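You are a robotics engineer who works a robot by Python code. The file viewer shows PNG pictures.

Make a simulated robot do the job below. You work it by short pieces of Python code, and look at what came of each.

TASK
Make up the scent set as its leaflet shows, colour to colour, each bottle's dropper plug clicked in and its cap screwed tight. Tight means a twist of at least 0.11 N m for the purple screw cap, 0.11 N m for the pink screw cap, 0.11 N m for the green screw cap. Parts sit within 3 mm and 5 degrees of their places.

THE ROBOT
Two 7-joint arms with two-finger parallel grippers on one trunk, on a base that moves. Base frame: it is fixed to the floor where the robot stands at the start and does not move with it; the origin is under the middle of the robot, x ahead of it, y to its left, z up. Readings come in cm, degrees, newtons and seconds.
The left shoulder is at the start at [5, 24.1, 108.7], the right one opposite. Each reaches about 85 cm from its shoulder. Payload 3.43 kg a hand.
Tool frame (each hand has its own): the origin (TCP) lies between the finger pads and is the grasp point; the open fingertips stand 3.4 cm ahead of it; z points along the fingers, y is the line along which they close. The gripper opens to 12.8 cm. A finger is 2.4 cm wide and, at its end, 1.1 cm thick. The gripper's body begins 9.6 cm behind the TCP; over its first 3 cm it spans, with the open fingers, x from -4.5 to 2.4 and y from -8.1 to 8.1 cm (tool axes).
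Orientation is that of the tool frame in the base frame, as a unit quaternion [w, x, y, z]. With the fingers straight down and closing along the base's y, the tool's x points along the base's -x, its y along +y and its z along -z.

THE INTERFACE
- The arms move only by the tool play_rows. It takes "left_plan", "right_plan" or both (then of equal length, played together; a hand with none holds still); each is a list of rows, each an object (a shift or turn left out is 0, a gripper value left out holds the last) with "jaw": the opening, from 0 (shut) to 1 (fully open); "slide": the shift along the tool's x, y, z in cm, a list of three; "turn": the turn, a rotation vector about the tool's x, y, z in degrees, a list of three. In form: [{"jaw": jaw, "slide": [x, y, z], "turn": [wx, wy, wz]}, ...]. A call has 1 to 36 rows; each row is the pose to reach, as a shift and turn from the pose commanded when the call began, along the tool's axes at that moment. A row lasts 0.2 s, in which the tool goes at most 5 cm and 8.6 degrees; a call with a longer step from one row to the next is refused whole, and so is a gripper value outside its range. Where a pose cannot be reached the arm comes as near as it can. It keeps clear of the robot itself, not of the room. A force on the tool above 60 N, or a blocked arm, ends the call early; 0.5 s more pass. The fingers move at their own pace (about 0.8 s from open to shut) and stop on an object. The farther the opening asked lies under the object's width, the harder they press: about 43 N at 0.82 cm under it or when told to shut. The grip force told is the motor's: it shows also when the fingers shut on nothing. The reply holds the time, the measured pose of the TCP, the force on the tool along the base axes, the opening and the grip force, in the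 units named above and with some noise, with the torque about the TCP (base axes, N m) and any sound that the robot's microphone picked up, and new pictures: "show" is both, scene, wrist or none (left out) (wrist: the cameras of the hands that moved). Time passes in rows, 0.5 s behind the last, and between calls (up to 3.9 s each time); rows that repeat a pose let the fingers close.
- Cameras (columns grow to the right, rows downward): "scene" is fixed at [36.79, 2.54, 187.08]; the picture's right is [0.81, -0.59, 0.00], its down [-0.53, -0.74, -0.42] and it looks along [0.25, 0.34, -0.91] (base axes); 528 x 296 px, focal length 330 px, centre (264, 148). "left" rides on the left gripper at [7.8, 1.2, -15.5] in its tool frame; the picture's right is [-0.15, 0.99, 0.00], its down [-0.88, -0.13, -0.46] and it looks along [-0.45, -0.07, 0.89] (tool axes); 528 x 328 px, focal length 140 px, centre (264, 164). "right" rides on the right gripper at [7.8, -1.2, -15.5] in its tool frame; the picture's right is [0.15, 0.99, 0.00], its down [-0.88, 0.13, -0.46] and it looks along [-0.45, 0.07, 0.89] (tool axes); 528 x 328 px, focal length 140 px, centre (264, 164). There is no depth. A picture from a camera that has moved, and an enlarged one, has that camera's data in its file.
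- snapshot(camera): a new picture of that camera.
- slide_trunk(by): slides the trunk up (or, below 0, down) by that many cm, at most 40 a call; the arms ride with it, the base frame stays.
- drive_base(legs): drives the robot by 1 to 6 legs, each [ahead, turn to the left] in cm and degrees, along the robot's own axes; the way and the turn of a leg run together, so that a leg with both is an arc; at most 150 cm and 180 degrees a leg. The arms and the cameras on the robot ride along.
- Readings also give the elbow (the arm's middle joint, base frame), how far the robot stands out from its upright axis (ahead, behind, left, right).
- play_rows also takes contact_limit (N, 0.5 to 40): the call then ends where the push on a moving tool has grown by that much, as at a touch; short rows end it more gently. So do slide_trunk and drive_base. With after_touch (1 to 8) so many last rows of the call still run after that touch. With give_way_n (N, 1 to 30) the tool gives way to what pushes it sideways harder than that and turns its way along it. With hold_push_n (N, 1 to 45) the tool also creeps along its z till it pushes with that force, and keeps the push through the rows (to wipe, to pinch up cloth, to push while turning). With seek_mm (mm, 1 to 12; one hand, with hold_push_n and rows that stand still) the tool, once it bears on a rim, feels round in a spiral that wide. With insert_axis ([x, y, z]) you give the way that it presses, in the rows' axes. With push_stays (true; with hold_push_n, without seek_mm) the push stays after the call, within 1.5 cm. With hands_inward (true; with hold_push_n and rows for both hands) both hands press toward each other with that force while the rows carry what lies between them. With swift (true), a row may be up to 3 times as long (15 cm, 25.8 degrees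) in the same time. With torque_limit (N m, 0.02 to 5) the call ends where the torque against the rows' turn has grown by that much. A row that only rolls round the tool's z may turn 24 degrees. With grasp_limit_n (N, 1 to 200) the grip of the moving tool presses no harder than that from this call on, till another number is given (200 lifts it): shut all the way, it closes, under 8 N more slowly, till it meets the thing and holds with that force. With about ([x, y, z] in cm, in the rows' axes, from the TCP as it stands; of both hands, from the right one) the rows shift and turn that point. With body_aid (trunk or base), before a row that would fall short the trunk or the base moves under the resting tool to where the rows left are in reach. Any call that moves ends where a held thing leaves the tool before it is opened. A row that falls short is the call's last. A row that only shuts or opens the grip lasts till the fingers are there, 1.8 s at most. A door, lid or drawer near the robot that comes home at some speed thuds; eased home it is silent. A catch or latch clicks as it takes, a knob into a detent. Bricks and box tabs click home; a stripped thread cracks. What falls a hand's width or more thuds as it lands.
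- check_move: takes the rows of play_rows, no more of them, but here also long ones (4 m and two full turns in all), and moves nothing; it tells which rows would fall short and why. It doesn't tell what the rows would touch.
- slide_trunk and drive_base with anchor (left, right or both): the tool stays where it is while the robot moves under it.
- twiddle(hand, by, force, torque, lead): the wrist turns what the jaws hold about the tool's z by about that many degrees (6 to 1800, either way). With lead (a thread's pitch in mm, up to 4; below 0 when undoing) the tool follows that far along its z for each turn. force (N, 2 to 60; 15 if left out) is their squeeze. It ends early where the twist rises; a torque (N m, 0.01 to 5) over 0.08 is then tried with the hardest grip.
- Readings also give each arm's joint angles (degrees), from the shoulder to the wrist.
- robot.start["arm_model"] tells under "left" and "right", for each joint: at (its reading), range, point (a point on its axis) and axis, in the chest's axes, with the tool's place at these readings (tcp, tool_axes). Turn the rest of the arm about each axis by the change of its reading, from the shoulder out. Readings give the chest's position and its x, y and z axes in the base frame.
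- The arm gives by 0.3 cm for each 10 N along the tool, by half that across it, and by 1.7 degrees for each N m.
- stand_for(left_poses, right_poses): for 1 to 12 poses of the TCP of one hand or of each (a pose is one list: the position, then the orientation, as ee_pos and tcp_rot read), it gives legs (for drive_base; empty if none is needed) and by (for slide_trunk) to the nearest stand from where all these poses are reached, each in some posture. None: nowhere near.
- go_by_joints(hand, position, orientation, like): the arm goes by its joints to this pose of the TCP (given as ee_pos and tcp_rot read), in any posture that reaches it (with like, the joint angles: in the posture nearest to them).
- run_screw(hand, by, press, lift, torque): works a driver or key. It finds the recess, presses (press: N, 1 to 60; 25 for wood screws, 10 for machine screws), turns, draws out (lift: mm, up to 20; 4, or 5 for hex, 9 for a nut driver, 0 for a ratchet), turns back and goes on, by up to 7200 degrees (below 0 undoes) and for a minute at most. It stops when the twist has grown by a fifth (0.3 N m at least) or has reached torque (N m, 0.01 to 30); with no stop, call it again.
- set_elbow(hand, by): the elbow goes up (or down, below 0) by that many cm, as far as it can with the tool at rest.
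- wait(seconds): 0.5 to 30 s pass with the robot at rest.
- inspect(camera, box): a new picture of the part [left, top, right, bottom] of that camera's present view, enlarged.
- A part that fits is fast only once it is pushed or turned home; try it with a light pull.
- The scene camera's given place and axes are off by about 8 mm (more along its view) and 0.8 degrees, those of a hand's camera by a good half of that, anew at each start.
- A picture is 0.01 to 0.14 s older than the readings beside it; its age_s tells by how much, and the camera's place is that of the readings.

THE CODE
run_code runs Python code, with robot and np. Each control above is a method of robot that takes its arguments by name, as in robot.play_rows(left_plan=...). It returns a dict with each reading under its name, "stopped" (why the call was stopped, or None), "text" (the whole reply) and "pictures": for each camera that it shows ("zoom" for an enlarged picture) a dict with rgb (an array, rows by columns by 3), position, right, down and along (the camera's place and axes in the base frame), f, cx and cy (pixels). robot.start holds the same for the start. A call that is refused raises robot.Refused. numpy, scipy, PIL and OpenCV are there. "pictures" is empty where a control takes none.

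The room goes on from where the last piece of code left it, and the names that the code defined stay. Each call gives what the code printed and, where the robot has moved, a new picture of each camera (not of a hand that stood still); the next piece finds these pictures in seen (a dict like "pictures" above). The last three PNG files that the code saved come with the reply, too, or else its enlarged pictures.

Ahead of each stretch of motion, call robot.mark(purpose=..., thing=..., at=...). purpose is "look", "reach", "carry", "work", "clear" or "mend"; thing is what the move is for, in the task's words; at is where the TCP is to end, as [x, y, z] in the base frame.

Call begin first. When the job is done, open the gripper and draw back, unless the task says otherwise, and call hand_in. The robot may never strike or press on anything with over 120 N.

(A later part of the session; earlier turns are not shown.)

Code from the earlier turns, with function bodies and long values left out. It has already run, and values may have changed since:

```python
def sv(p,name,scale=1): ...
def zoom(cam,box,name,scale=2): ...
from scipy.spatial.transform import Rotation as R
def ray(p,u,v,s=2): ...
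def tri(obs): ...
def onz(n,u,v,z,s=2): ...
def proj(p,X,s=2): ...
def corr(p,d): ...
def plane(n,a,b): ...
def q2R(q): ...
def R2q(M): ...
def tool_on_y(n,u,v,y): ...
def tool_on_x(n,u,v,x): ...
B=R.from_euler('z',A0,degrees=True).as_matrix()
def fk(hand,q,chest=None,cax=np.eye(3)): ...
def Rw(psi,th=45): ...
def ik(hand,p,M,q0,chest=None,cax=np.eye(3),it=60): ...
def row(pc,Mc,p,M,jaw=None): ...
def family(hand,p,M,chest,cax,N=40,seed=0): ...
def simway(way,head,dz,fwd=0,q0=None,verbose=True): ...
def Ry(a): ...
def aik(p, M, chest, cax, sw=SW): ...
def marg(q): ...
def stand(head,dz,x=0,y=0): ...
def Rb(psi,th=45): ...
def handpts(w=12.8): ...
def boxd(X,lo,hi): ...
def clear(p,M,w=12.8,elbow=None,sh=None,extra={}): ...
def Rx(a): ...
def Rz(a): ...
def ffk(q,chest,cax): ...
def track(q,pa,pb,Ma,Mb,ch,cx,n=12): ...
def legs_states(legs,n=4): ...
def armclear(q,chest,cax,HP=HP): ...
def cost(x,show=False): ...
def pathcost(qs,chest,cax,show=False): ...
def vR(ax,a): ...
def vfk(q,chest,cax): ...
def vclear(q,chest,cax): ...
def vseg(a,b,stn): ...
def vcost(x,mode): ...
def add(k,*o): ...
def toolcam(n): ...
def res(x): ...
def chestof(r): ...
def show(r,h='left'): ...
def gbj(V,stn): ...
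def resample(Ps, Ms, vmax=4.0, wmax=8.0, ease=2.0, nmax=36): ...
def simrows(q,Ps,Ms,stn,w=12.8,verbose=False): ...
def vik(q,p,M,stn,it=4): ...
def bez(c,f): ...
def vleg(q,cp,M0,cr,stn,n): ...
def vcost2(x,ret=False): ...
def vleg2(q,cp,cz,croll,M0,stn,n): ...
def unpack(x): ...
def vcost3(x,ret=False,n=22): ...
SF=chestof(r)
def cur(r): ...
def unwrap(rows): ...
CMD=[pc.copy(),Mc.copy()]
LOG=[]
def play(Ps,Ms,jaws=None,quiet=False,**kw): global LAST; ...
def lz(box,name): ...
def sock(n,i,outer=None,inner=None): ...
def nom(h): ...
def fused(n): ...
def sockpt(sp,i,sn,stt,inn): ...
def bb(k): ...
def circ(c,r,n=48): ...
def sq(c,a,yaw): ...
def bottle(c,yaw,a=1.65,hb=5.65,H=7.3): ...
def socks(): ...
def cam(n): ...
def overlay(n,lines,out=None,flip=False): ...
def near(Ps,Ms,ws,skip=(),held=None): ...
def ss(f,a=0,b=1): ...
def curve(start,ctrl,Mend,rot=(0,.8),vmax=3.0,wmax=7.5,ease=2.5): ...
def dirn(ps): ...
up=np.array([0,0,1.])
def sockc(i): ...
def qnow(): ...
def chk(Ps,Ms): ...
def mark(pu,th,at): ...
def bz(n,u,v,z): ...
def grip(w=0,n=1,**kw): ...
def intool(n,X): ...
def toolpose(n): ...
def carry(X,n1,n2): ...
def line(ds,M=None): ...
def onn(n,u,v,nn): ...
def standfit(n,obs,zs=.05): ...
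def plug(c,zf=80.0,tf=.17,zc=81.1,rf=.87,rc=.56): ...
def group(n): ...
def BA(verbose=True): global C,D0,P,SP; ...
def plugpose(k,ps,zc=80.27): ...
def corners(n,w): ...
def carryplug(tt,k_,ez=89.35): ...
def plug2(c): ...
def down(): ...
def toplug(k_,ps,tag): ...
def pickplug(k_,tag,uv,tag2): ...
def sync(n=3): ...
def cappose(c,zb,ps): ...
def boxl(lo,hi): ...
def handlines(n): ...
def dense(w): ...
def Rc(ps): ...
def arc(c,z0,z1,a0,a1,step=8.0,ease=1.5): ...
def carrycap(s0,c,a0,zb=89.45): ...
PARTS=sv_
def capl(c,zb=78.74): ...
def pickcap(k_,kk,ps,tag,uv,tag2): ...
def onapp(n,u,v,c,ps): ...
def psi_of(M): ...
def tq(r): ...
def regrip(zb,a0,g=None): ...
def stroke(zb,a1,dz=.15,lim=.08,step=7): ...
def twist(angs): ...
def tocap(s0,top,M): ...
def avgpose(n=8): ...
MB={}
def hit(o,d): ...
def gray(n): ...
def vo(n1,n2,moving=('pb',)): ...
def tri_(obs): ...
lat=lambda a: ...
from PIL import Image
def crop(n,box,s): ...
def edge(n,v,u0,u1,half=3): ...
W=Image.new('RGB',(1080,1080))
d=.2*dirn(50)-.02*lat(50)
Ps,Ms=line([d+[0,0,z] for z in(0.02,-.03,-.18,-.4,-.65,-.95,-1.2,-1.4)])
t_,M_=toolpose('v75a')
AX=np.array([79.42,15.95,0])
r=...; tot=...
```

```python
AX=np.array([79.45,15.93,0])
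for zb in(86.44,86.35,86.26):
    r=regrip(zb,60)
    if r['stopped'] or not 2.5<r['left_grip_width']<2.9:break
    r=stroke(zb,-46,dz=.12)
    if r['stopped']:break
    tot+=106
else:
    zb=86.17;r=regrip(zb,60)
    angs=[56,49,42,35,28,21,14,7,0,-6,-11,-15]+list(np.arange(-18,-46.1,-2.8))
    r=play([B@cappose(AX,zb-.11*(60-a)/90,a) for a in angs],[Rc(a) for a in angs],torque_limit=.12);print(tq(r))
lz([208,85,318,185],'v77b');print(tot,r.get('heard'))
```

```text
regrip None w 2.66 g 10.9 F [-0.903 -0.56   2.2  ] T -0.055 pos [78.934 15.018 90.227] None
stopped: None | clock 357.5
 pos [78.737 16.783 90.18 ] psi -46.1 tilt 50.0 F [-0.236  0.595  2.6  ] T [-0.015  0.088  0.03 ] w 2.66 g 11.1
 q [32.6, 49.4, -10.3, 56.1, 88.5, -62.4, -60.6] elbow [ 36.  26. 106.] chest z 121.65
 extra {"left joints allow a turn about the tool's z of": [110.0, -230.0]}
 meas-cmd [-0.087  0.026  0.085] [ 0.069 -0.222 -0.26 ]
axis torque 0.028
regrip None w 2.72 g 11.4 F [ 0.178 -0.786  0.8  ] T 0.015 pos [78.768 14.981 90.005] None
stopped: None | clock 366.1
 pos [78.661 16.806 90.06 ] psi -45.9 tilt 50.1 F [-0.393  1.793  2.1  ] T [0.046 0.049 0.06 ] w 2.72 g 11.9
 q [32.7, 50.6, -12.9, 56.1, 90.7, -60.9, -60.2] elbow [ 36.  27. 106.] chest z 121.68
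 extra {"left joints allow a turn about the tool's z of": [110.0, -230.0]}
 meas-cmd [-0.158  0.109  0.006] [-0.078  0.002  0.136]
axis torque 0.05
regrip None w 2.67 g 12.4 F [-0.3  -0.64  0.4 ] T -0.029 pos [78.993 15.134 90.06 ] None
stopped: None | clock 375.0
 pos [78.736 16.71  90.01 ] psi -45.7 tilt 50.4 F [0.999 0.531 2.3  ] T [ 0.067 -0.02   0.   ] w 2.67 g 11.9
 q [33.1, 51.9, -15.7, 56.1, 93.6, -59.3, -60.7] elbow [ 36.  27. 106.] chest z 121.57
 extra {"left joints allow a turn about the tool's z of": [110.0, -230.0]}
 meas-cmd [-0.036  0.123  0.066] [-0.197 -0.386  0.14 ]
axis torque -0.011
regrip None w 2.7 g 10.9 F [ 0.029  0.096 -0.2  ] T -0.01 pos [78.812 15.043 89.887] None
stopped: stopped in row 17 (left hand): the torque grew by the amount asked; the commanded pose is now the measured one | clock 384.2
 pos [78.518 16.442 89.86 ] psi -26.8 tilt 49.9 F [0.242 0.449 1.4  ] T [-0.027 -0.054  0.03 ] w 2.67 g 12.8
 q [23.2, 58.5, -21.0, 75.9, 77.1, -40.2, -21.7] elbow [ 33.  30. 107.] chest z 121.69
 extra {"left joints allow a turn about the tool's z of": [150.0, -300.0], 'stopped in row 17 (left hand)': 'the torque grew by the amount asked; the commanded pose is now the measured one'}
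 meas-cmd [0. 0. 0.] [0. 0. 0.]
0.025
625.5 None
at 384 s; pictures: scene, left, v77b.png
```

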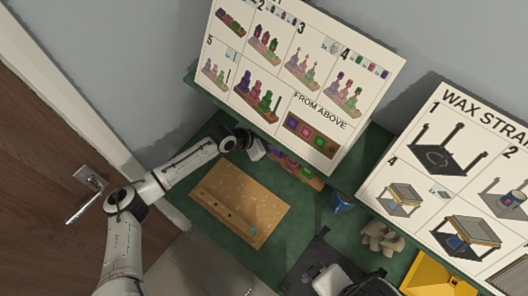

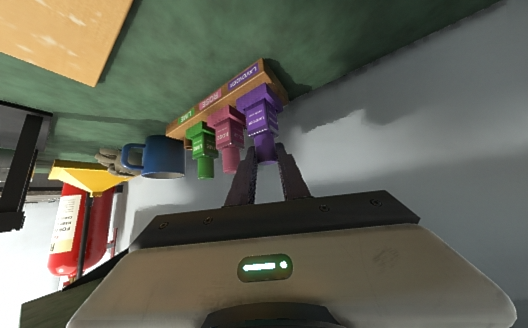

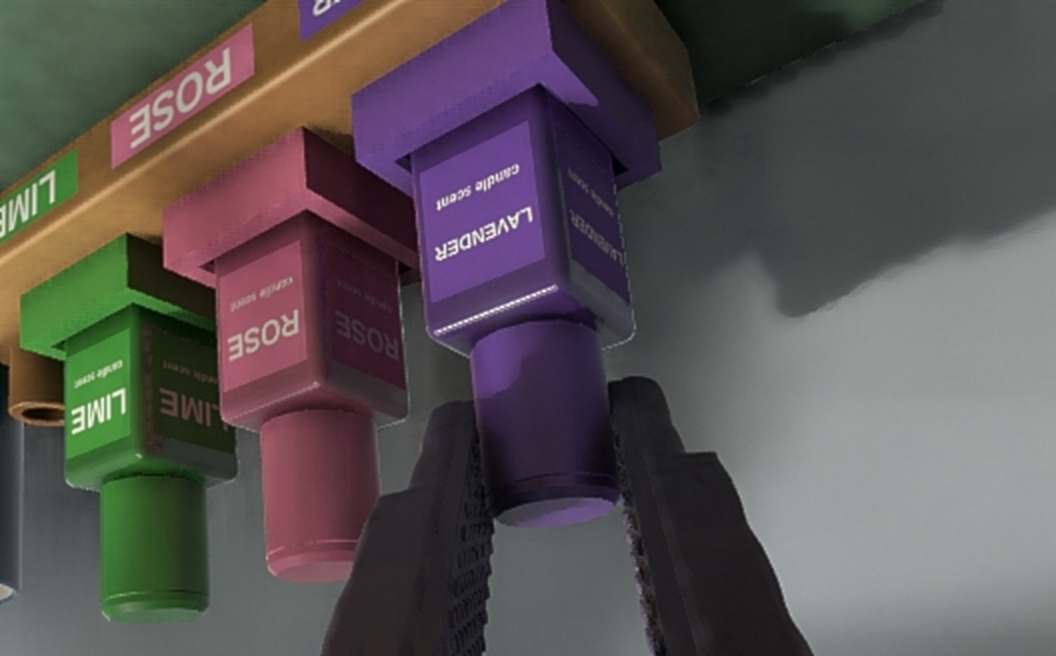

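```python
r=twist([-1,-1.8,-2.3]);a=-2.3
while tq(r)<.16 and a>-6 and not r['stopped']:
    r=twist([-.5,-1.0]);a-=1
print(a,r.get('heard'));lz([208,85,318,185],'v78b');lz([160,110,240,180],'v78t')
PARTS['vc']=['cyl',np.array([79.45,15.93,89.65]),1.37]
```

```text
stopped: None | clock 385.1
 pos [78.531 16.449 89.93 ] psi -28.9 tilt 50.1 F [-0.749 -0.398 -0.2  ] T [-0.044 -0.007  0.18 ] w 2.67 g 11.8
 q [23.6, 58.1, -20.4, 74.2, 80.5, -41.2, -26.7] elbow [ 33.  30. 107.] chest z 121.69
 extra {"left joints allow a turn about the tool's z of": [140.0, -300.0]}
 meas-cmd [0.004 0.026 0.019] [-0.271 -0.073  0.45 ]
axis torque 0.187
-2.3 None
at 385 s; pictures: scene, v78b.png, v78t.png
```

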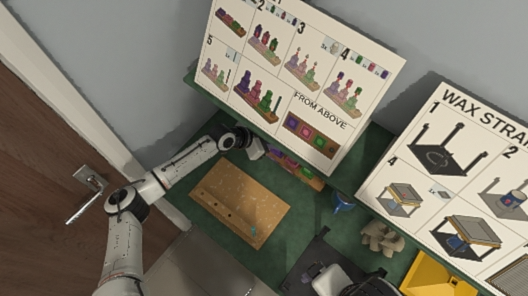

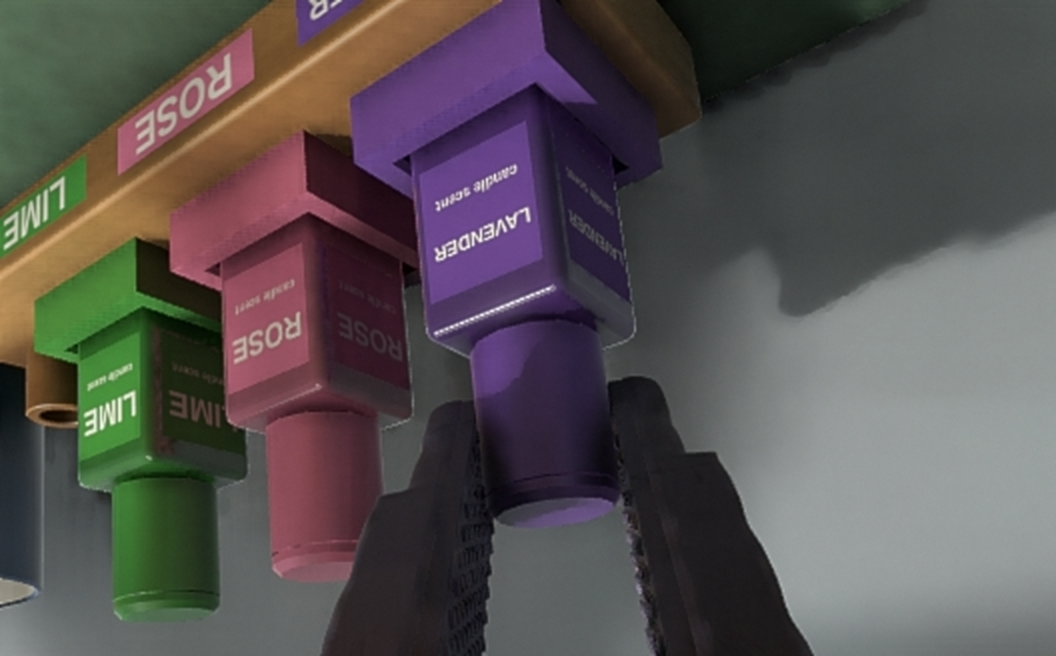

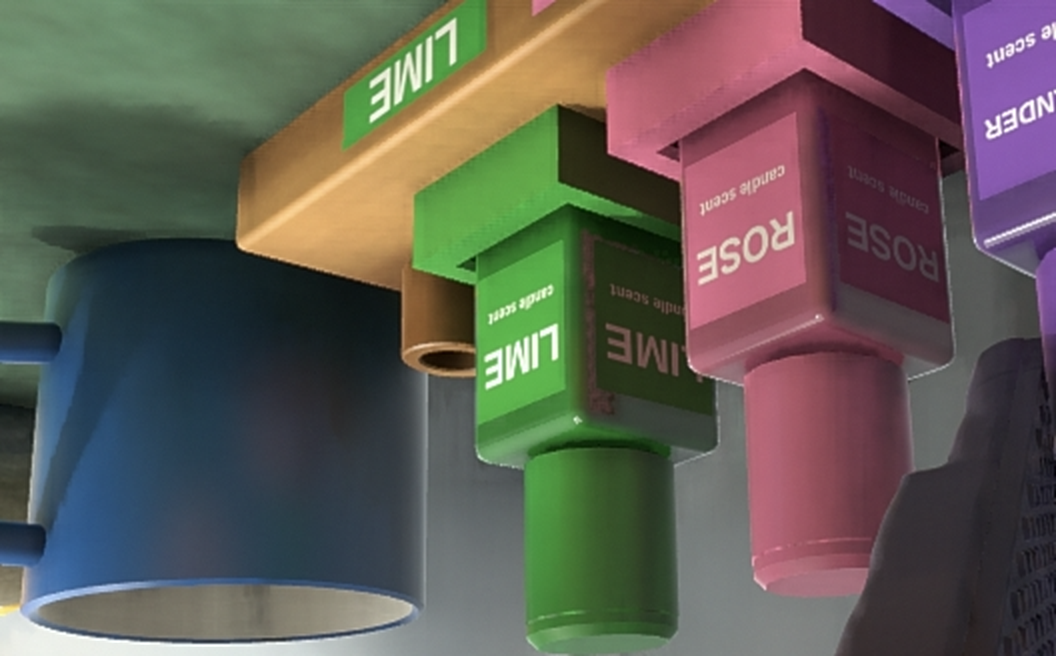

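```python
zoom('scene',[185,40,345,170],'v79s')
st=bb('stick');tb=bb('tube');print(st,tb)
def stickpose(c,z,ps,off=.6):return np.array([c[0],c[1],z])-off*dirn(ps)
def tostick(s0,e,ps):
    b0=B.T@s0[0];bk=-dirn(psi_of(s0[1]));p1=b0+3.5*bk+1.5*up;fs=np.linspace(0,1,130);M=Rc(ps);rv=R.from_matrix(M@s0[1].T).as_rotvec()
    cps=[p1,p1+4*bk+.5*up,e-7*dirn(ps)+[10,2,2.5],e-2.5*dirn(ps)+1*up,e]
    return resample([B@(b0+(p1-b0)*f) for f in np.linspace(0,1,15)[:-1]]+[B@bez(cps,f) for f in fs],[s0[1]]*14+[R.from_rotvec(rv*ss(f,.05,.8)).as_matrix()@s0[1] for f in fs],3.0,8,3.2)
for ps in(-35,-45,-55):
    g=stickpose(st,88.3,ps);e=g-3.2*dirn(ps)+2.0*up
    Ps,Ms=tostick(CMD,e,ps);print(ps,len(Ps));near(Ps,Ms,3.6);q_=simrows(qnow(),Ps,Ms,SF,3.6,verbose=(ps==-45))
    q_=simrows(q_,[B@g],[Rc(ps)],SF,3.6)
```

```text
[50.829  4.595 90.056] [79.523 -2.105 82.262]
-35 15
near: [('vc', 0.43), ('stick', 0.47), ('vb', 0.8), ('p1', 1.17), ('pc', 1.48), ('p2', 2.22), ('pb', 2.29)]
sim: rows 15 worst (-2.8, 'handle') joint margin 3 err 0.0 end q [-56.  43.  28. 141.  49. -39.  -4.] elbow [  7.  32. 108.]
sim: rows 1 worst (0.9, 'stick') joint margin 8 err 0.0 end q [-45.  44.  18. 136.  43. -40.   0.] elbow [ 10.  32. 105.]
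-45 15
near: [('vc', 0.43), ('stick', 0.78), ('vb', 0.8), ('p1', 1.17), ('pc', 1.48), ('p2', 2.22), ('pb', 2.28)]
   [78.  16.7 90.1] [ 22.  59. -20.  76.  81. -41. -27.] [ 33.  30. 107.] handle 2.4
   [76.7 17.4 90.7] [ 18.  62. -18.  79.  83. -40. -25.] [ 31.  31. 108.] handle 1.2
   [74.6 18.4 91.4] [ 11.  67. -15.  84.  86. -38. -24.] [ 30.  33. 110.] handle -0.6
   [71.8 18.4 91.7] [ -0.  74. -10.  91.  90. -32. -22.] [ 28.  35. 112.] handle -1.4
   [69.  17.9 91.8] [-18.  81.  -1.  97.  96. -24. -22.] [ 26.  36. 116.] handle 1.1
   [66.2 17.3 91.9] [-39.  78.  20. 103.  94. -25. -22.] [ 24.  37. 116.] handle 0.7
   [63.4 16.5 92. ] [-44.  72.  28. 108.  90. -30. -23.] [ 21.  37. 114.] handle -0.9
   [60.7 15.6 92. ] [-48.  67.  33. 113.  88. -33. -25.] [ 18.  36. 113.] handle -2.1
   [58.  14.5 92. ] [-51.  62.  37. 117.  87. -35. -27.] [ 16.  36. 112.] handle -2.5
   [55.4 13.4 91.9] [-54.  58.  39. 121.  86. -37. -29.] [ 14.  36. 111.] handle -1.2
   [52.9 12.1 91.7] [-57.  55.  40. 126.  85. -37. -30.] [ 12.  35. 111.] handle -0.4
   [50.4 10.7 91.4] [-60.  52.  40. 130.  83. -37. -31.] [ 10.  35. 111.] handle 0.7
   [48.6  9.1 91. ] [-62.  50.  38. 133.  79. -36. -29.] [  9.  34. 111.] stick 0.5
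   [47.9  7.8 90.6] [-61.  49.  35. 135.  74. -35. -25.] [  9.  34. 111.] stick 1.2
   [48.1  7.3 90.3] [-59.  50.  33. 135.  72. -35. -23.] [  9.  34. 110.] stick 0.8
sim: rows 15 worst (-2.5, 'handle') joint margin 4 err 0.0 end q [-59.  50.  33. 135.  72. -35. -23.] elbow [  9.  34. 110.]
sim: rows 1 worst (-0.1, 'handle') joint margin 13 err 0.0 end q [-49.  54.  21. 131.  62. -33. -14.] elbow [ 13.  34. 109.]
-55 15
near: [('vc', 0.42), ('vb', 0.8), ('stick', 1.03), ('p1', 1.17), ('pc', 1.47), ('p2', 2.21), ('pb', 2.28)]
sim: rows 15 worst (-2.8, 'handle') joint margin 8 err 0.0 end q [-57.  54.  35. 128.  91. -40. -44.] elbow [ 11.  35. 111.]
sim: rows 1 worst (-2.6, 'handle') joint margin 16 err 0.0 end q [-50.  61.  23. 126.  84. -33. -36.] elbow [ 16.  36. 111.]
at 385 s; pictures: v79s.png
```

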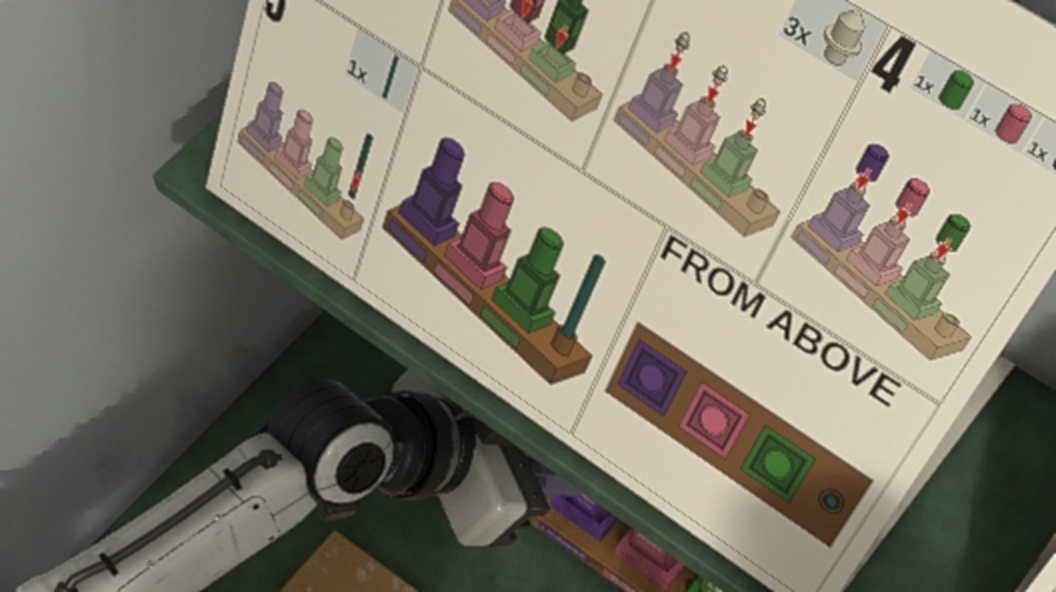

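```python
def lower(q,p,M,dz):
    q=np.array(q,float);E0=armclear(q,*SF,HP=handpts(3.6))[2];best=q
    for i in range(200):
        c=[]
        for s in(1,-1):
            q2=q.copy();q2[2]+=s*2;q2,e,_=ik('left',p,M,q2,*SF);c.append((armclear(q2,*SF,HP=handpts(3.6))[2][2],q2))
        z,q2=min(c,key=lambda a:a[0])
        if z>armclear(q,*SF,HP=handpts(3.6))[2][2]-1e-3:break
        q=q2
        if z<E0[2]+dz:break
    print('lowered',q.round(),(B.T@armclear(q,*SF,HP=handpts(3.6))[2]).round(1));return q
for dz in(-6,-8):
  q0=lower(qnow(),*CMD,dz)
  for ps in(-40,-50):
    g=stickpose(st,86.8,ps);e=g-3.6*dirn(ps)+.5*up
    Ps,Ms=tostick(CMD,e,ps);print(dz,ps,len(Ps));near(Ps,Ms,3.6);q_=simrows(q0,Ps,Ms,SF,3.6)
    q_=simrows(q_,[B@g],[Rc(ps)],SF,3.6)
    for a0 in(-12,0,10):
        e2=stickpose(tb,86.8+4.2,a0)
        P3,M3=curve([B@(g+2*up),Rc(ps)],[g+4*up,g+6*up+[4,0,0],e2+[-9,0,1.2],e2+[-2,0,.8],e2],Rc(a0),rot=(.1,.9),vmax=3,wmax=8.3,ease=2.5)
        P3+=[B@(e2-2*up),B@(e2-3.5*up)];M3+=[M3[-1]]*2
        near(P3,M3,[1.1]*(len(P3)-1)+[2.2],skip=('stick',));simrows(q_,P3,M3,SF,1.1)
```

```text
lowered [ 20.  42.   5.  74.  63. -58. -34.] [ 33.   24.2 100.6]
-6 -40 15
near: [('vc', 0.43), ('vb', 0.8), ('stick', 0.92), ('p1', 1.17), ('pc', 1.48), ('p2', 2.22), ('pb', 2.29)]
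sim: rows 15 worst (0.7, 'stick') joint margin 10 err 0.0 end q [-42.  22.  30. 134.  62. -56. -36.] elbow [ 4. 23. 99.]
sim: rows 1 worst (0.9, 'stick') joint margin 12 err 0.0 end q [-34.  23.  23. 132.  56. -58. -31.] elbow [ 7. 23. 97.]
near: [('gc', 0.7), ('gb', 1.23), ('p3', 1.45), ('tube', 2.18), ('cup', 2.5), ('wallB', 2.68), ('sock', 2.73)]
sim: rows 15 worst (-0.2, 'stick') joint margin 9 err 0.0 end q [ 24.  13.  -3.  86.  10. -59.   6.] elbow [33. 10. 95.]
near: [('gc', 0.88), ('gb', 1.32), ('p3', 1.61), ('cup', 2.09), ('tube', 2.18), ('leg1', 2.54), ('sock', 2.65)]
sim: rows 15 worst (-0.2, 'stick') joint margin 9 err 0.0 end q [ 25.   7.  -3.  86.  -7. -62.  19.] elbow [33.  6. 94.]
near: [('gb', 1.0), ('gc', 1.18), ('cup', 1.67), ('p3', 1.94), ('tube', 2.18), ('leg1', 2.52), ('sock', 2.62)]
sim: rows 15 worst (-0.2, 'stick') joint margin 9 err 0.0 end q [ 27.   2.  -3.  83. -20. -65.  29.] elbow [34.  3. 95.]
-6 -50 15
near: [('vc', 0.43), ('vb', 0.8), ('p1', 1.17), ('stick', 1.3), ('pc', 1.48), ('p2', 2.22), ('pb', 2.28)]
sim: rows 15 worst (0.9, 'stick') joint margin 16 err 0.0 end q [-39.  27.  32. 128.  74. -62. -47.] elbow [ 7. 25. 99.]
sim: rows 1 worst (0.8, 'stick') joint margin 17 err 0.0 end q [-32.  28.  25. 127.  68. -61. -42.] elbow [10. 25. 98.]
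near: [('gc', 0.7), ('gb', 1.23), ('p3', 1.45), ('tube', 2.18), ('cup', 2.5), ('wallB', 2.68), ('sock', 2.73)]
sim: rows 15 worst (-0.0, 'stick') joint margin 14 err 0.0 end q [ 24.  15.  -5.  86.  10. -59.   7.] elbow [34. 11. 95.]
near: [('gc', 0.88), ('gb', 1.32), ('p3', 1.61), ('cup', 2.09), ('tube', 2.18), ('leg1', 2.54), ('sock', 2.65)]
sim: rows 15 worst (-0.0, 'stick') joint margin 14 err 0.0 end q [ 25.   8.  -5.  86.  -6. -62.  21.] elbow [33.  7. 95.]
near: [('gb', 1.0), ('gc', 1.18), ('cup', 1.67), ('p3', 1.94), ('tube', 2.18), ('leg1', 2.48), ('sock', 2.62)]
sim: rows 15 worst (-0.1, 'stick') joint margin 13 err 0.0 end q [ 27.   4.  -5.  83. -19. -65.  31.] elbow [34.  4. 95.]
lowered [ 22.  34.  15.  74.  55. -65. -39.] [33.7 21.  98.8]
-8 -40 15
near: [('vc', 0.43), ('vb', 0.8), ('stick', 0.92), ('p1', 1.17), ('pc', 1.48), ('p2', 2.22), ('pb', 2.29)]
sim: rows 15 worst (0.7, 'stick') joint margin 10 err 0.0 end q [-35.  11.  34. 134.  61. -68. -43.] elbow [ 4. 17. 96.]
sim: rows 1 worst (0.9, 'stick') joint margin 12 err 0.0 end q [-29.  11.  28. 132.  54. -68. -39.] elbow [ 7. 17. 94.]
near: [('gc', 0.7), ('gb', 1.23), ('p3', 1.45), ('tube', 2.18), ('cup', 2.5), ('wallB', 2.68), ('sock', 2.73)]
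sim: rows 15 worst (-0.2, 'stick') joint margin 9 err 0.0 end q [ 24.   6.   5.  86.   6. -60.  -3.] elbow [33.  6. 94.]
near: [('gc', 0.88), ('gb', 1.32), ('p3', 1.61), ('cup', 2.09), ('tube', 2.18), ('leg1', 2.54), ('sock', 2.65)]
sim: rows 15 worst (-0.2, 'stick') joint margin 9 err 0.0 end q [ 25.  -1.   5.  86. -11. -61.  10.] elbow [32.  3. 94.]
near: [('gb', 1.0), ('gc', 1.18), ('cup', 1.67), ('p3', 1.94), ('tube', 2.18), ('leg1', 2.52), ('sock', 2.62)]
sim: rows 15 worst (-0.2, 'stick') joint margin 9 err 0.0 end q [ 27.  -5.   5.  83. -25. -62.  22.] elbow [33.  0. 95.]
-8 -50 15
near: [('vc', 0.43), ('vb', 0.8), ('p1', 1.17), ('stick', 1.3), ('pc', 1.48), ('p2', 2.22), ('pb', 2.28)]
sim: rows 15 worst (0.9, 'stick') joint margin 16 err 0.0 end q [-31.  17.  36. 128.  70. -74. -51.] elbow [ 7. 20. 96.]
sim: rows 1 worst (0.8, 'stick') joint margin 17 err 0.0 end q [-26.  17.  29. 127.  64. -73. -47.] elbow [10. 19. 94.]
near: [('gc', 0.7), ('gb', 1.23), ('p3', 1.45), ('tube', 2.18), ('cup', 2.5), ('wallB', 2.68), ('sock', 2.73)]
sim: rows 15 worst (-0.0, 'stick') joint margin 14 err 0.0 end q [ 24.   7.   3.  86.   7. -60.  -1.] elbow [33.  7. 94.]
near: [('gc', 0.88), ('gb', 1.32), ('p3', 1.61), ('cup', 2.09), ('tube', 2.18), ('leg1', 2.54), ('sock', 2.65)]
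sim: rows 15 worst (-0.0, 'stick') joint margin 14 err 0.0 end q [ 25.   1.   3.  86. -10. -61.  12.] elbow [33.  4. 94.]
near: [('gb', 1.0), ('gc', 1.18), ('cup', 1.67), ('p3', 1.94), ('tube', 2.18), ('leg1', 2.48), ('sock', 2.62)]
sim: rows 15 worst (-0.1, 'stick') joint margin 13 err 0.0 end q [ 27.  -4.   3.  83. -24. -62.  23.] elbow [33.  1. 95.]
at 385 s; pictures: none, as the robot has not moved
```

```python
mark('clear','purple screw cap',B.T@CMD[0]);r=grip(4.3);sync(1)
r=robot.set_elbow(hand='left',by=-7);show(r);LAST=r
print(B.T@(cur(r)[0]-CMD[0]),np.degrees(B.T@R.from_matrix(cur(r)[1]@CMD[1].T).as_rotvec()))
LOG.append((r,CMD[0].copy(),CMD[1].copy()));sync(1);lz([208,85,318,185],'v80b');lz([160,110,240,180],'v80t')
def tostick(s0,e,ps):
    b0=B.T@s0[0];bk=-dirn(psi_of(s0[1]));p1=b0+3.0*bk+1.8*up;fs=np.linspace(0,1,130);M=Rc(ps);rv=R.from_matrix(M@s0[1].T).as_rotvec()
    cps=[p1,p1+4*bk+.8*up,e-9*dirn(ps)+[7,1,4.5],e-3.5*dirn(ps)+1.5*up,e]
    return resample([B@(b0+(p1-b0)*f) for f in np.linspace(0,1,15)[:-1]]+[B@bez(cps,f) for f in fs],[s0[1]]*14+[R.from_rotvec(rv*ss(f,.05,.8)).as_matrix()@s0[1] for f in fs],3.0,8,3.2)
ps=-50;g=stickpose(st,86.8,ps);e=g-3.6*dirn(ps)+.7*up
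Ps,Ms=tostick(CMD,e,ps);near(Ps,Ms,[4.3]*5+[3.2]*(len(Ps)-5));q_=simrows(qnow(),Ps,Ms,SF,3.6,verbose=True);chk(Ps,Ms)
```

```text
stopped: None | clock 385.8
 pos [78.63  16.502 89.89 ] psi -29.5 tilt 50.1 F [ 0.308  0.324 -0.1  ] T [ 0.032  0.001 -0.04 ] w 4.27 g 0.0
 q [24.0, 57.9, -20.4, 73.7, 81.0, -41.6, -27.8] elbow [ 33.  29. 107.] chest z 121.69
 extra {'stopped': None, 'text': "clock: 385.8\nleft_ee_pos: [70.37, 38.77, 89.89]\nleft_tcp_rot: [0.421, 0.098, 0.9, -0.046]\nleft_ft_force: [0.2, 0.4, -0.1]\nleft_mean force: [-0.53, -0.01, -0.08]\nleft_torque: [0.03, 0.01, -0.04]\nleft_grip_width: 4.27\nleft_grasp_force: 0.0\nleft_joint angles: [24.0, 57.9, -20.4, 73.7, 81.0, -41.6, -27.8]\nleft_elbow: [22.97, 37.76, 106.71]\nright_ee_pos: [48.06, -6.51, 120.88]\nright_tcp_rot: [0.0, -0.02, 1.0, 0.0]\nright_ft_force: [-0.1, 0.1, 0.2]\nright_mean force: [-0.09, -0.03, -0.29]\nright_torque: [0.03, 0.01, 0.01]\nright_grip_width: 12.81\nright_grasp_force: 0.0\nright_joint angles: [108.4, 0.6, -68.6, 82.1, -73.3, 113.0, -91.7]\nright_elbow: [46.46, -33.76, 132.08]\nleft joints allow a turn about the tool's z of: [140.0, -300.0]\ntrunk travel left (down, up): [-38.9, 1.2]\nrobot x, y, heading: [11.35, -12.58, 2.3]\nstands out: [65.0, 28.0, 58.4, 29.9]\nchest position: [11.32, -12.63, 121.69]\nchest axes: [[0.9992, 0.0391, 0.0], [-0.0391, 0.9992, 0.0], [0.0, 0.0, 1.0]]", 'clock': 385.8, 'left_ee_pos': [70.37, 38.77, 89.89], 'left_tcp_rot': [0.421, 0.098, 0.9, -0.046], 'left_ft_force': [0.2, 0.4, -0.1], 'left_mean force': [-0.53, -0.01, -0.08], 'left_torque': [0.03, 0.01, -0.04], 'left_grip_width': 4.27, 'left_grasp_force': 0.0, 'left_joint angles': [24.0, 57.9, -20.4, 73.7, 81.0, -41.6, -27.8], 'left_elbow': [22.97, 37.76, 106.71], 'right_ee_pos': [48.06, -6.51, 120.88], 'right_tcp_rot':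 [0.0, -0.02, 1.0, 0.0], 'right_ft_force': [-0.1, 0.1, 0.2], 'right_mean force': [-0.09, -0.03, -0.29], 'right_torque': [0.03, 0.01, 0.01], 'right_grip_width': 12.81, 'right_grasp_force': 0.0, 'right_joint angles': [108.4, 0.6, -68.6, 82.1, -73.3, 113.0, -91.7], 'right_elbow': [46.46, -33.76, 132.08], "left joints allow a turn about the tool's z of": [140.0, -300.0], 'trunk travel left (down, up)': [-38.9, 1.2], 'robot x, y, heading': [11.35, -12.58, 2.3], 'stands out': [65.0, 28.0, 58.4, 29.9], 'chest position': [11.32, -12.63, 121.69], 'chest axes': [[0.9992, 0.0391, 0.0], [-0.0391, 0.9992, 0.0], [0.0, 0.0, 1.0]], 'pictures': {}}
 meas-cmd [0.098 0.042 0.02 ] [-0.236 -0.113 -0.049]
stopped: None | clock 387.1
 pos [78.534 16.427 89.77 ] psi -29.6 tilt 50.2 F [-0.574  0.175 -0.1  ] T [-0.002 -0.041  0.   ] w 4.27 g 0.0
 q [21.0, 38.6, 8.8, 73.6, 60.3, -60.4, -36.5] elbow [ 33.  23. 100.] chest z 121.91
 extra {'stopped': None, 'text': 'clock: 387.1\nleft_ee_pos: [70.3, 38.67, 89.77]\nleft_tcp_rot: [0.421, 0.098, 0.9, -0.047]\nleft_ft_force: [-0.6, 0.0, -0.1]\nleft_torque: [0.01, -0.04, 0.0]\nleft_grip_width: 4.27\nleft_grasp_force: 0.0\nleft_joint angles: [21.0, 38.6, 8.8, 73.6, 60.3, -60.4, -36.5]\nleft_elbow: [24.81, 31.68, 99.97]\nright_ee_pos: [48.05, -6.5, 120.88]\nright_tcp_rot: [0.0, -0.02, 1.0, -0.001]\nright_ft_force: [0.0, -1.5, -0.3]\nright_torque: [0.02, -0.01, -0.03]\nright_grip_width: 12.81\nright_grasp_force: 0.0\nright_joint angles: [108.4, 0.6, -68.6, 82.2, -73.3, 113.0, -91.6]\nright_elbow: [46.46, -33.76, 132.08]\ntrunk travel left (down, up): [-38.9, 1.2]\nrobot x, y, heading: [11.35, -12.58, 2.3]\nstands out: [65.0, 28.0, 58.7, 29.9]\nchest position: [11.37, -12.69, 121.91]\nchest axes: [[0.9992, 0.0391, 0.0001], [-0.0391, 0.9992, 0.0], [-0.0001, 0.0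, 1.0]]', 'clock': 387.1, 'left_ee_pos': [70.3, 38.67, 89.77], 'left_tcp_rot': [0.421, 0.098, 0.9, -0.047], 'left_ft_force': [-0.6, 0.0, -0.1], 'left_torque': [0.01, -0.04, 0.0], 'left_grip_width': 4.27, 'left_grasp_force': 0.0, 'left_joint angles': [21.0, 38.6, 8.8, 73.6, 60.3, -60.4, -36.5], 'left_elbow': [24.81, 31.68, 99.97], 'right_ee_pos': [48.05, -6.5, 120.88], 'right_tcp_rot': [0.0, -0.02, 1.0, -0.001], 'right_ft_force': [0.0, -1.5, -0.3], 'right_torque': [0.02, -0.01, -0.03], 'right_grip_width': 12.81, 'right_grasp_force': 0.0, 'right_joint angles': [108.4, 0.6, -68.6, 82.2, -73.3, 113.0, -91.6], 'right_elbow': [46.46, -33.76, 132.08], 'trunk travel left (down, up)': [-38.9, 1.2], 'robot x, y, heading': [11.35, -12.58, 2.3], 'stands out': [65.0, 28.0, 58.7, 29.9], 'chest position': [11.37, -12.69, 121.91], 'chest axes': [[0.9992, 0.0391, 0.0001], [-0.0391, 0.9992, 0.0], [-0.0001, 0.0, 1.0]], 'pictures': {}}
[-0.049 -0.116  0.019] [-0.195  0.029 -0.071]
near: [('vc', 0.72), ('vb', 1.08), ('pc', 1.08), ('stick', 1.19), ('p1', 1.53), ('p2', 1.81), ('pb', 2.02)]
   [78.  16.7 90.2] [ 20.  39.  10.  76.  61. -61. -36.] [ 33.  23. 100.] wallB 2.9
   [76.8 17.4 91.1] [ 17.  41.  12.  79.  62. -62. -34.] [ 32.  24. 100.] wallB 4.1
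   [74.6 18.2 91.9] [ 11.  42.  15.  85.  63. -64. -33.] [ 30.  25. 100.] shelf 5.3
   [71.6 18.3 92. ] [  4.  42.  20.  91.  65. -65. -32.] [27. 26. 99.] shelf 5.3
   [68.6 18.  92. ] [ -2.  42.  24.  97.  67. -65. -33.] [24. 27. 99.] handle 5.6
   [65.7 17.6 91.9] [ -8.  40.  28. 102.  69. -67. -34.] [22. 27. 99.] handle 5.3
   [62.8 17.  91.7] [-14.  39.  32. 107.  71. -68. -36.] [19. 27. 98.] handle 5.2
   [59.9 16.3 91.5] [-19.  37.  35. 111.  74. -69. -38.] [17. 27. 98.] handle 5.4
   [57.  15.5 91.2] [-24.  34.  38. 115.  76. -70. -41.] [15. 27. 98.] handle 6.0
   [54.2 14.5 90.8] [-28.  32.  40. 119.  78. -70. -44.] [12. 26. 98.] stick 5.5
   [51.5 13.2 90.3] [-32.  29.  41. 122.  79. -71. -47.] [10. 26. 98.] stick 3.3
   [49.1 11.6 89.5] [-35.  26.  41. 125.  79. -71. -50.] [ 8. 25. 98.] stick 2.0
   [47.7  9.8 88.6] [-37.  23.  38. 128.  77. -69. -50.] [ 7. 24. 98.] stick 1.8
   [47.8  8.3 87.8] [-36.  22.  35. 128.  74. -68. -49.] [ 7. 23. 98.] stick 1.4
   [48.1  7.8 87.5] [-35.  22.  34. 128.  73. -68. -49.] [ 7. 23. 98.] stick 0.9
sim: rows 15 worst (0.9, 'stick') joint margin 16 err 0.0 end q [-35.  22.  34. 128.  73. -68. -49.] elbow [ 7. 23. 98.]
check: every row is in reach
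at 387 s; pictures: scene, left, v80b.png, v80t.png
```

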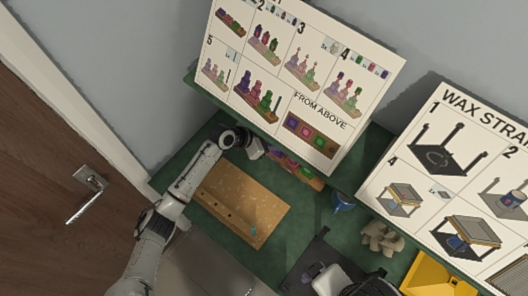

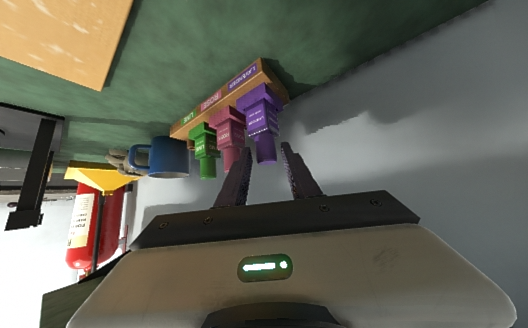

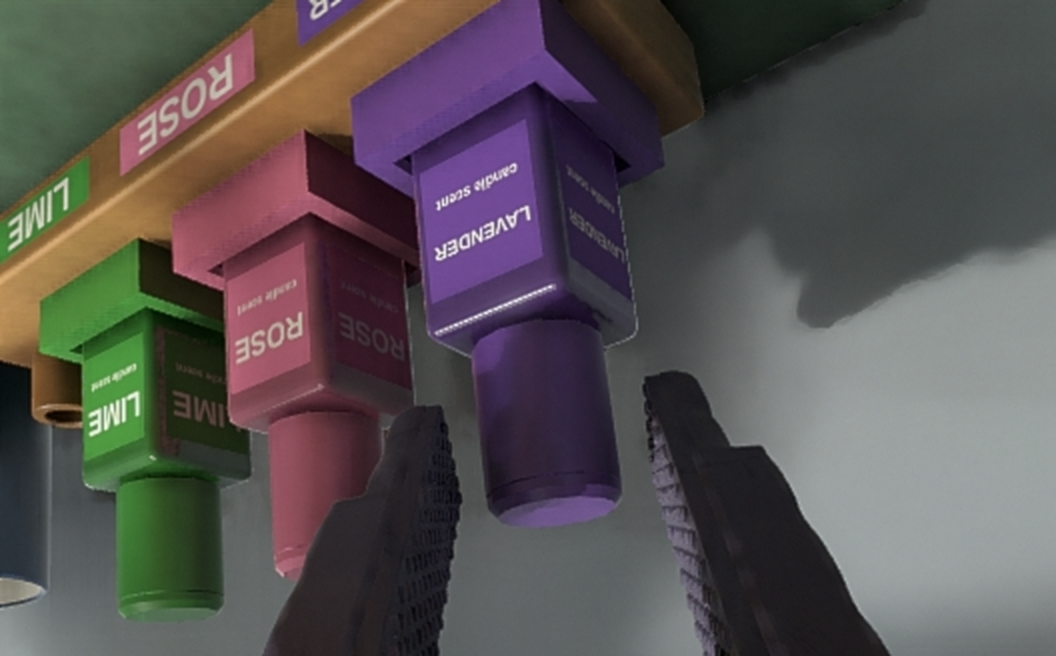

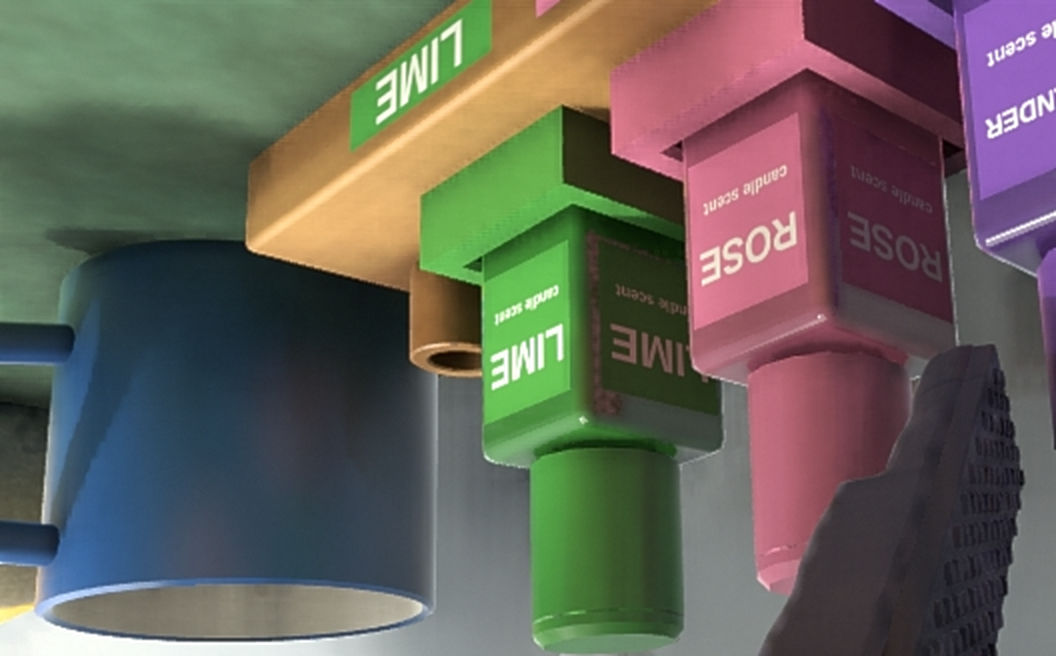

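```python
stk=st;st=robot.start
mark('reach','teal stick',g);r=play(Ps,Ms,[4.3]*5+[3.2]*(len(Ps)-5));sync(1);lz([203,80,323,200],'v81b');lz([235,85,295,145],'v81a');lz([235,135,295,195],'v81c')
```

```text
stopped: None | clock 390.5
 pos [48.208  7.838 87.51 ] psi -49.9 tilt 49.6 F [-0.263 -0.861  0.3  ] T [ 0.013 -0.025 -0.01 ] w 3.38 g 0.1
 q [-34.8, 21.9, 33.8, 127.9, 71.8, -68.4, -48.7] elbow [ 7. 23. 98.] chest z 121.73
 extra {"left joints allow a turn about the tool's z of": [130.0, -190.0]}
 meas-cmd [ 0.016  0.04  -0.027] [ 0.465  0.217 -0.052]
at 390 s; pictures: scene, left, v81b.png, v81a.png, v81c.png
```

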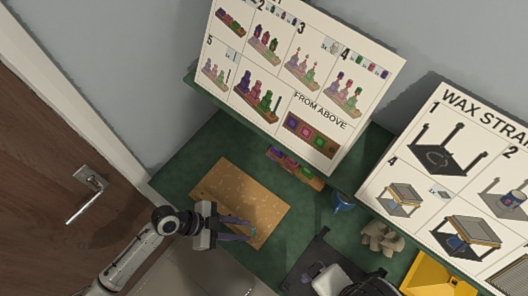

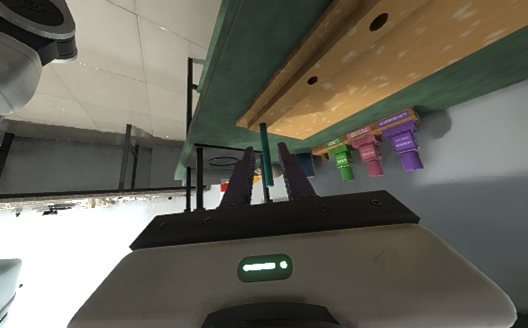

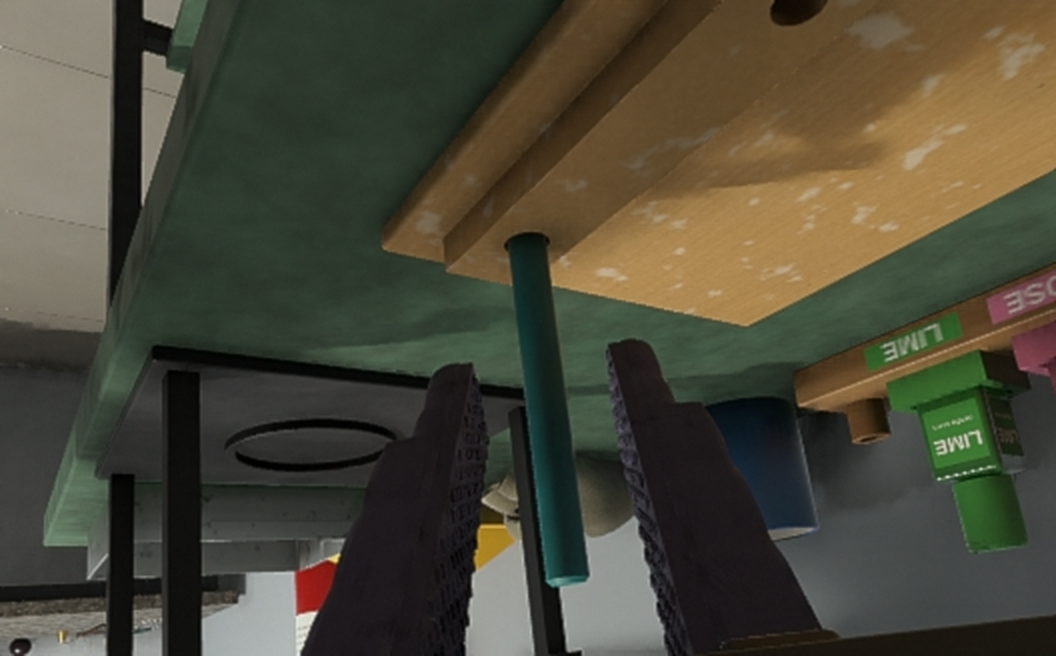

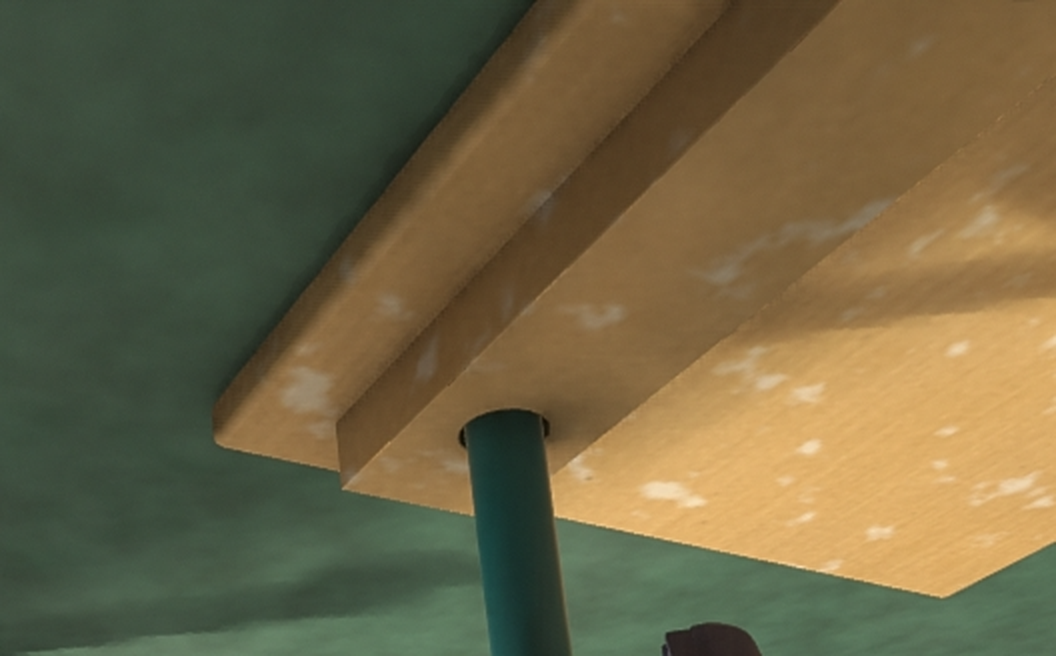

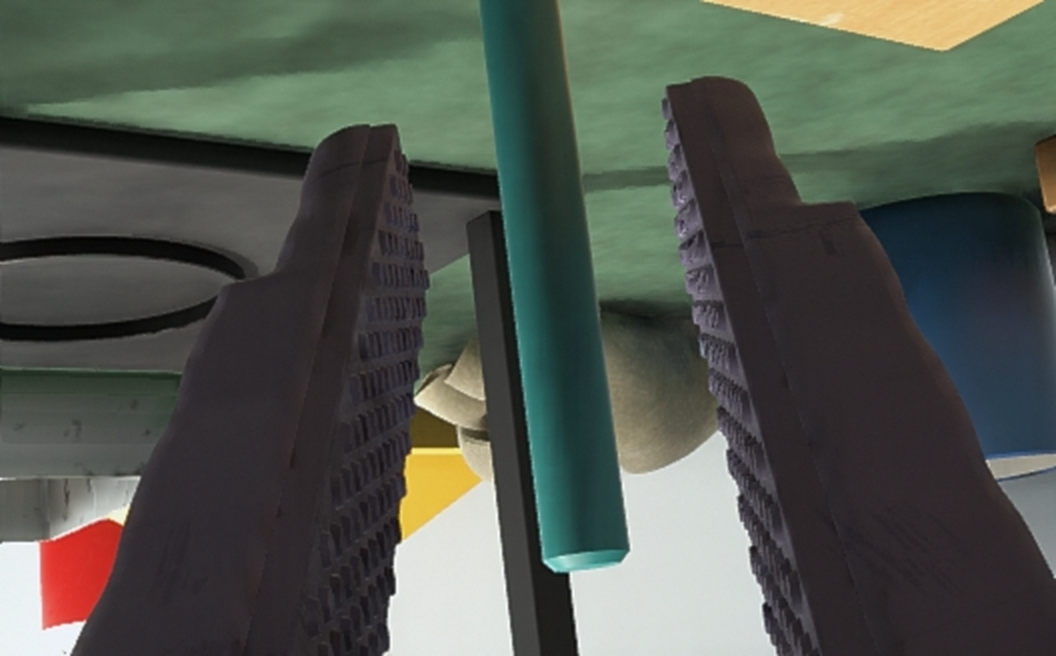

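```python
foot=tri_([('v81a',505.5,432),('v71s',511,84)]);top=tri_([('v81c',587,567),('v71s',502,600)])
f2=onapp('v81a',505.5,432,stk,-50);t2=onapp('v81c',587,567,stk,-50);print(f2,t2,stk)
def wid(n,a,b,X):
    o,d1=ray(cam(n),*a);_,d2=ray(cam(n),*b);return np.linalg.norm(B@X-o)*np.linalg.norm(d1-d2)
print('stick',wid('v81a',(467,445),(548,437),f2),wid('v81c',(541,550),(628,540),t2),'hole',wid('v81a',(458,437),(551,427),f2))
print(B.T@toolpose('v81a')[0],B.T@CMD[0])
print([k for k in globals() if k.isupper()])
```

```text
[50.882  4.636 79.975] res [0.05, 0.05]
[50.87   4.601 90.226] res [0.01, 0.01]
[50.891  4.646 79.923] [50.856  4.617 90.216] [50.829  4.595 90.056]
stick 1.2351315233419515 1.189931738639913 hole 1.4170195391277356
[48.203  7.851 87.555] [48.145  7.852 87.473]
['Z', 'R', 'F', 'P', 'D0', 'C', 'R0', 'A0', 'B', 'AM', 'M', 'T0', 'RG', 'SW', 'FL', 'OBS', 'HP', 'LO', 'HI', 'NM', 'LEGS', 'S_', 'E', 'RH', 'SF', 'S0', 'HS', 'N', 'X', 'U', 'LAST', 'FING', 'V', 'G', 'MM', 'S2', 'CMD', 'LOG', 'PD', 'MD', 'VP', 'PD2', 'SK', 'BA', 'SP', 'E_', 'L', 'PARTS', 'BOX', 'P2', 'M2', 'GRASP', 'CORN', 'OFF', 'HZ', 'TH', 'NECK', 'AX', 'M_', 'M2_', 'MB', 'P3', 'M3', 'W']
at 390 s; pictures: none, as the robot has not moved
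```

```python
stk=np.array([50.86,4.615,90.22]);CMD[0]=(CMD[0]+toolpose('v81a')[0])/2
g=stickpose(stk,86.8,-50)-.05*lat(-50);dd=g-B.T@CMD[0];print(dd)
Ps,Ms=line([dd*f for f in(.15,.42,.7,.9,1)],Rc(-50));r=play(Ps,Ms,[3.2,3.0,2.7,2.4,2.4],contact_limit=4)
if not r['stopped']:
    lz([235,80,295,140],'v82p')
    r=grip(0,grasp_limit_n=16);sync(2);lz([203,80,323,200],'v82b');lz([235,80,295,140],'v82a')
    for n_ in('v82p','v82a'):t_,M_=toolpose(n_);print(B.T@t_,psi_of(M_),np.degrees(B.T@R.from_matrix(M_@Rc(psi_of(M_)).T).as_rotvec()))
```

```text
[ 2.262 -2.809 -0.714]
stopped: None | clock 392.5
 pos [50.313  5.009 86.77 ] psi -50.1 tilt 50.1 F [ 0.101  1.015 -0.9  ] T [ 0.007 -0.012 -0.01 ] w 2.36 g 0.0
 q [-29.4, 22.1, 26.9, 126.3, 66.1, -66.7, -45.1] elbow [ 9. 22. 96.] chest z 121.73
 extra {"left joints allow a turn about the tool's z of": [170.0, -140.0]}
 meas-cmd [-0.134 -0.049 -0.069] [-0.036 -0.137 -0.12 ]
stopped: None | clock 394.0
 pos [50.313  5.009 86.77 ] psi -50.1 tilt 50.1 F [-0.441 -0.074  0.1  ] T [0.018 0.026 0.   ] w 1.08 g 13.7
 q [-29.4, 22.1, 27.0, 126.3, 66.1, -66.7, -45.1] elbow [ 9. 22. 96.] chest z 121.73
 extra {'left_mean force': [0.18, -0.29, -0.01], 'right_mean force': [-0.01, 0.17, 0.2], "left joints allow a turn about the tool's z of": [170.0, -140.0]}
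 meas-cmd [-0.118 -0.015 -0.056] [-0.019 -0.161 -0.08 ]
[50.322  4.946 86.775] -50.04743654004571 [-0.032 -0.159 -0.085]
[50.333  4.968 86.785] -50.00127317549835 [-0.022 -0.181 -0.104]
at 394 s; pictures: scene, left, v82p.png, v82b.png, v82a.png
```

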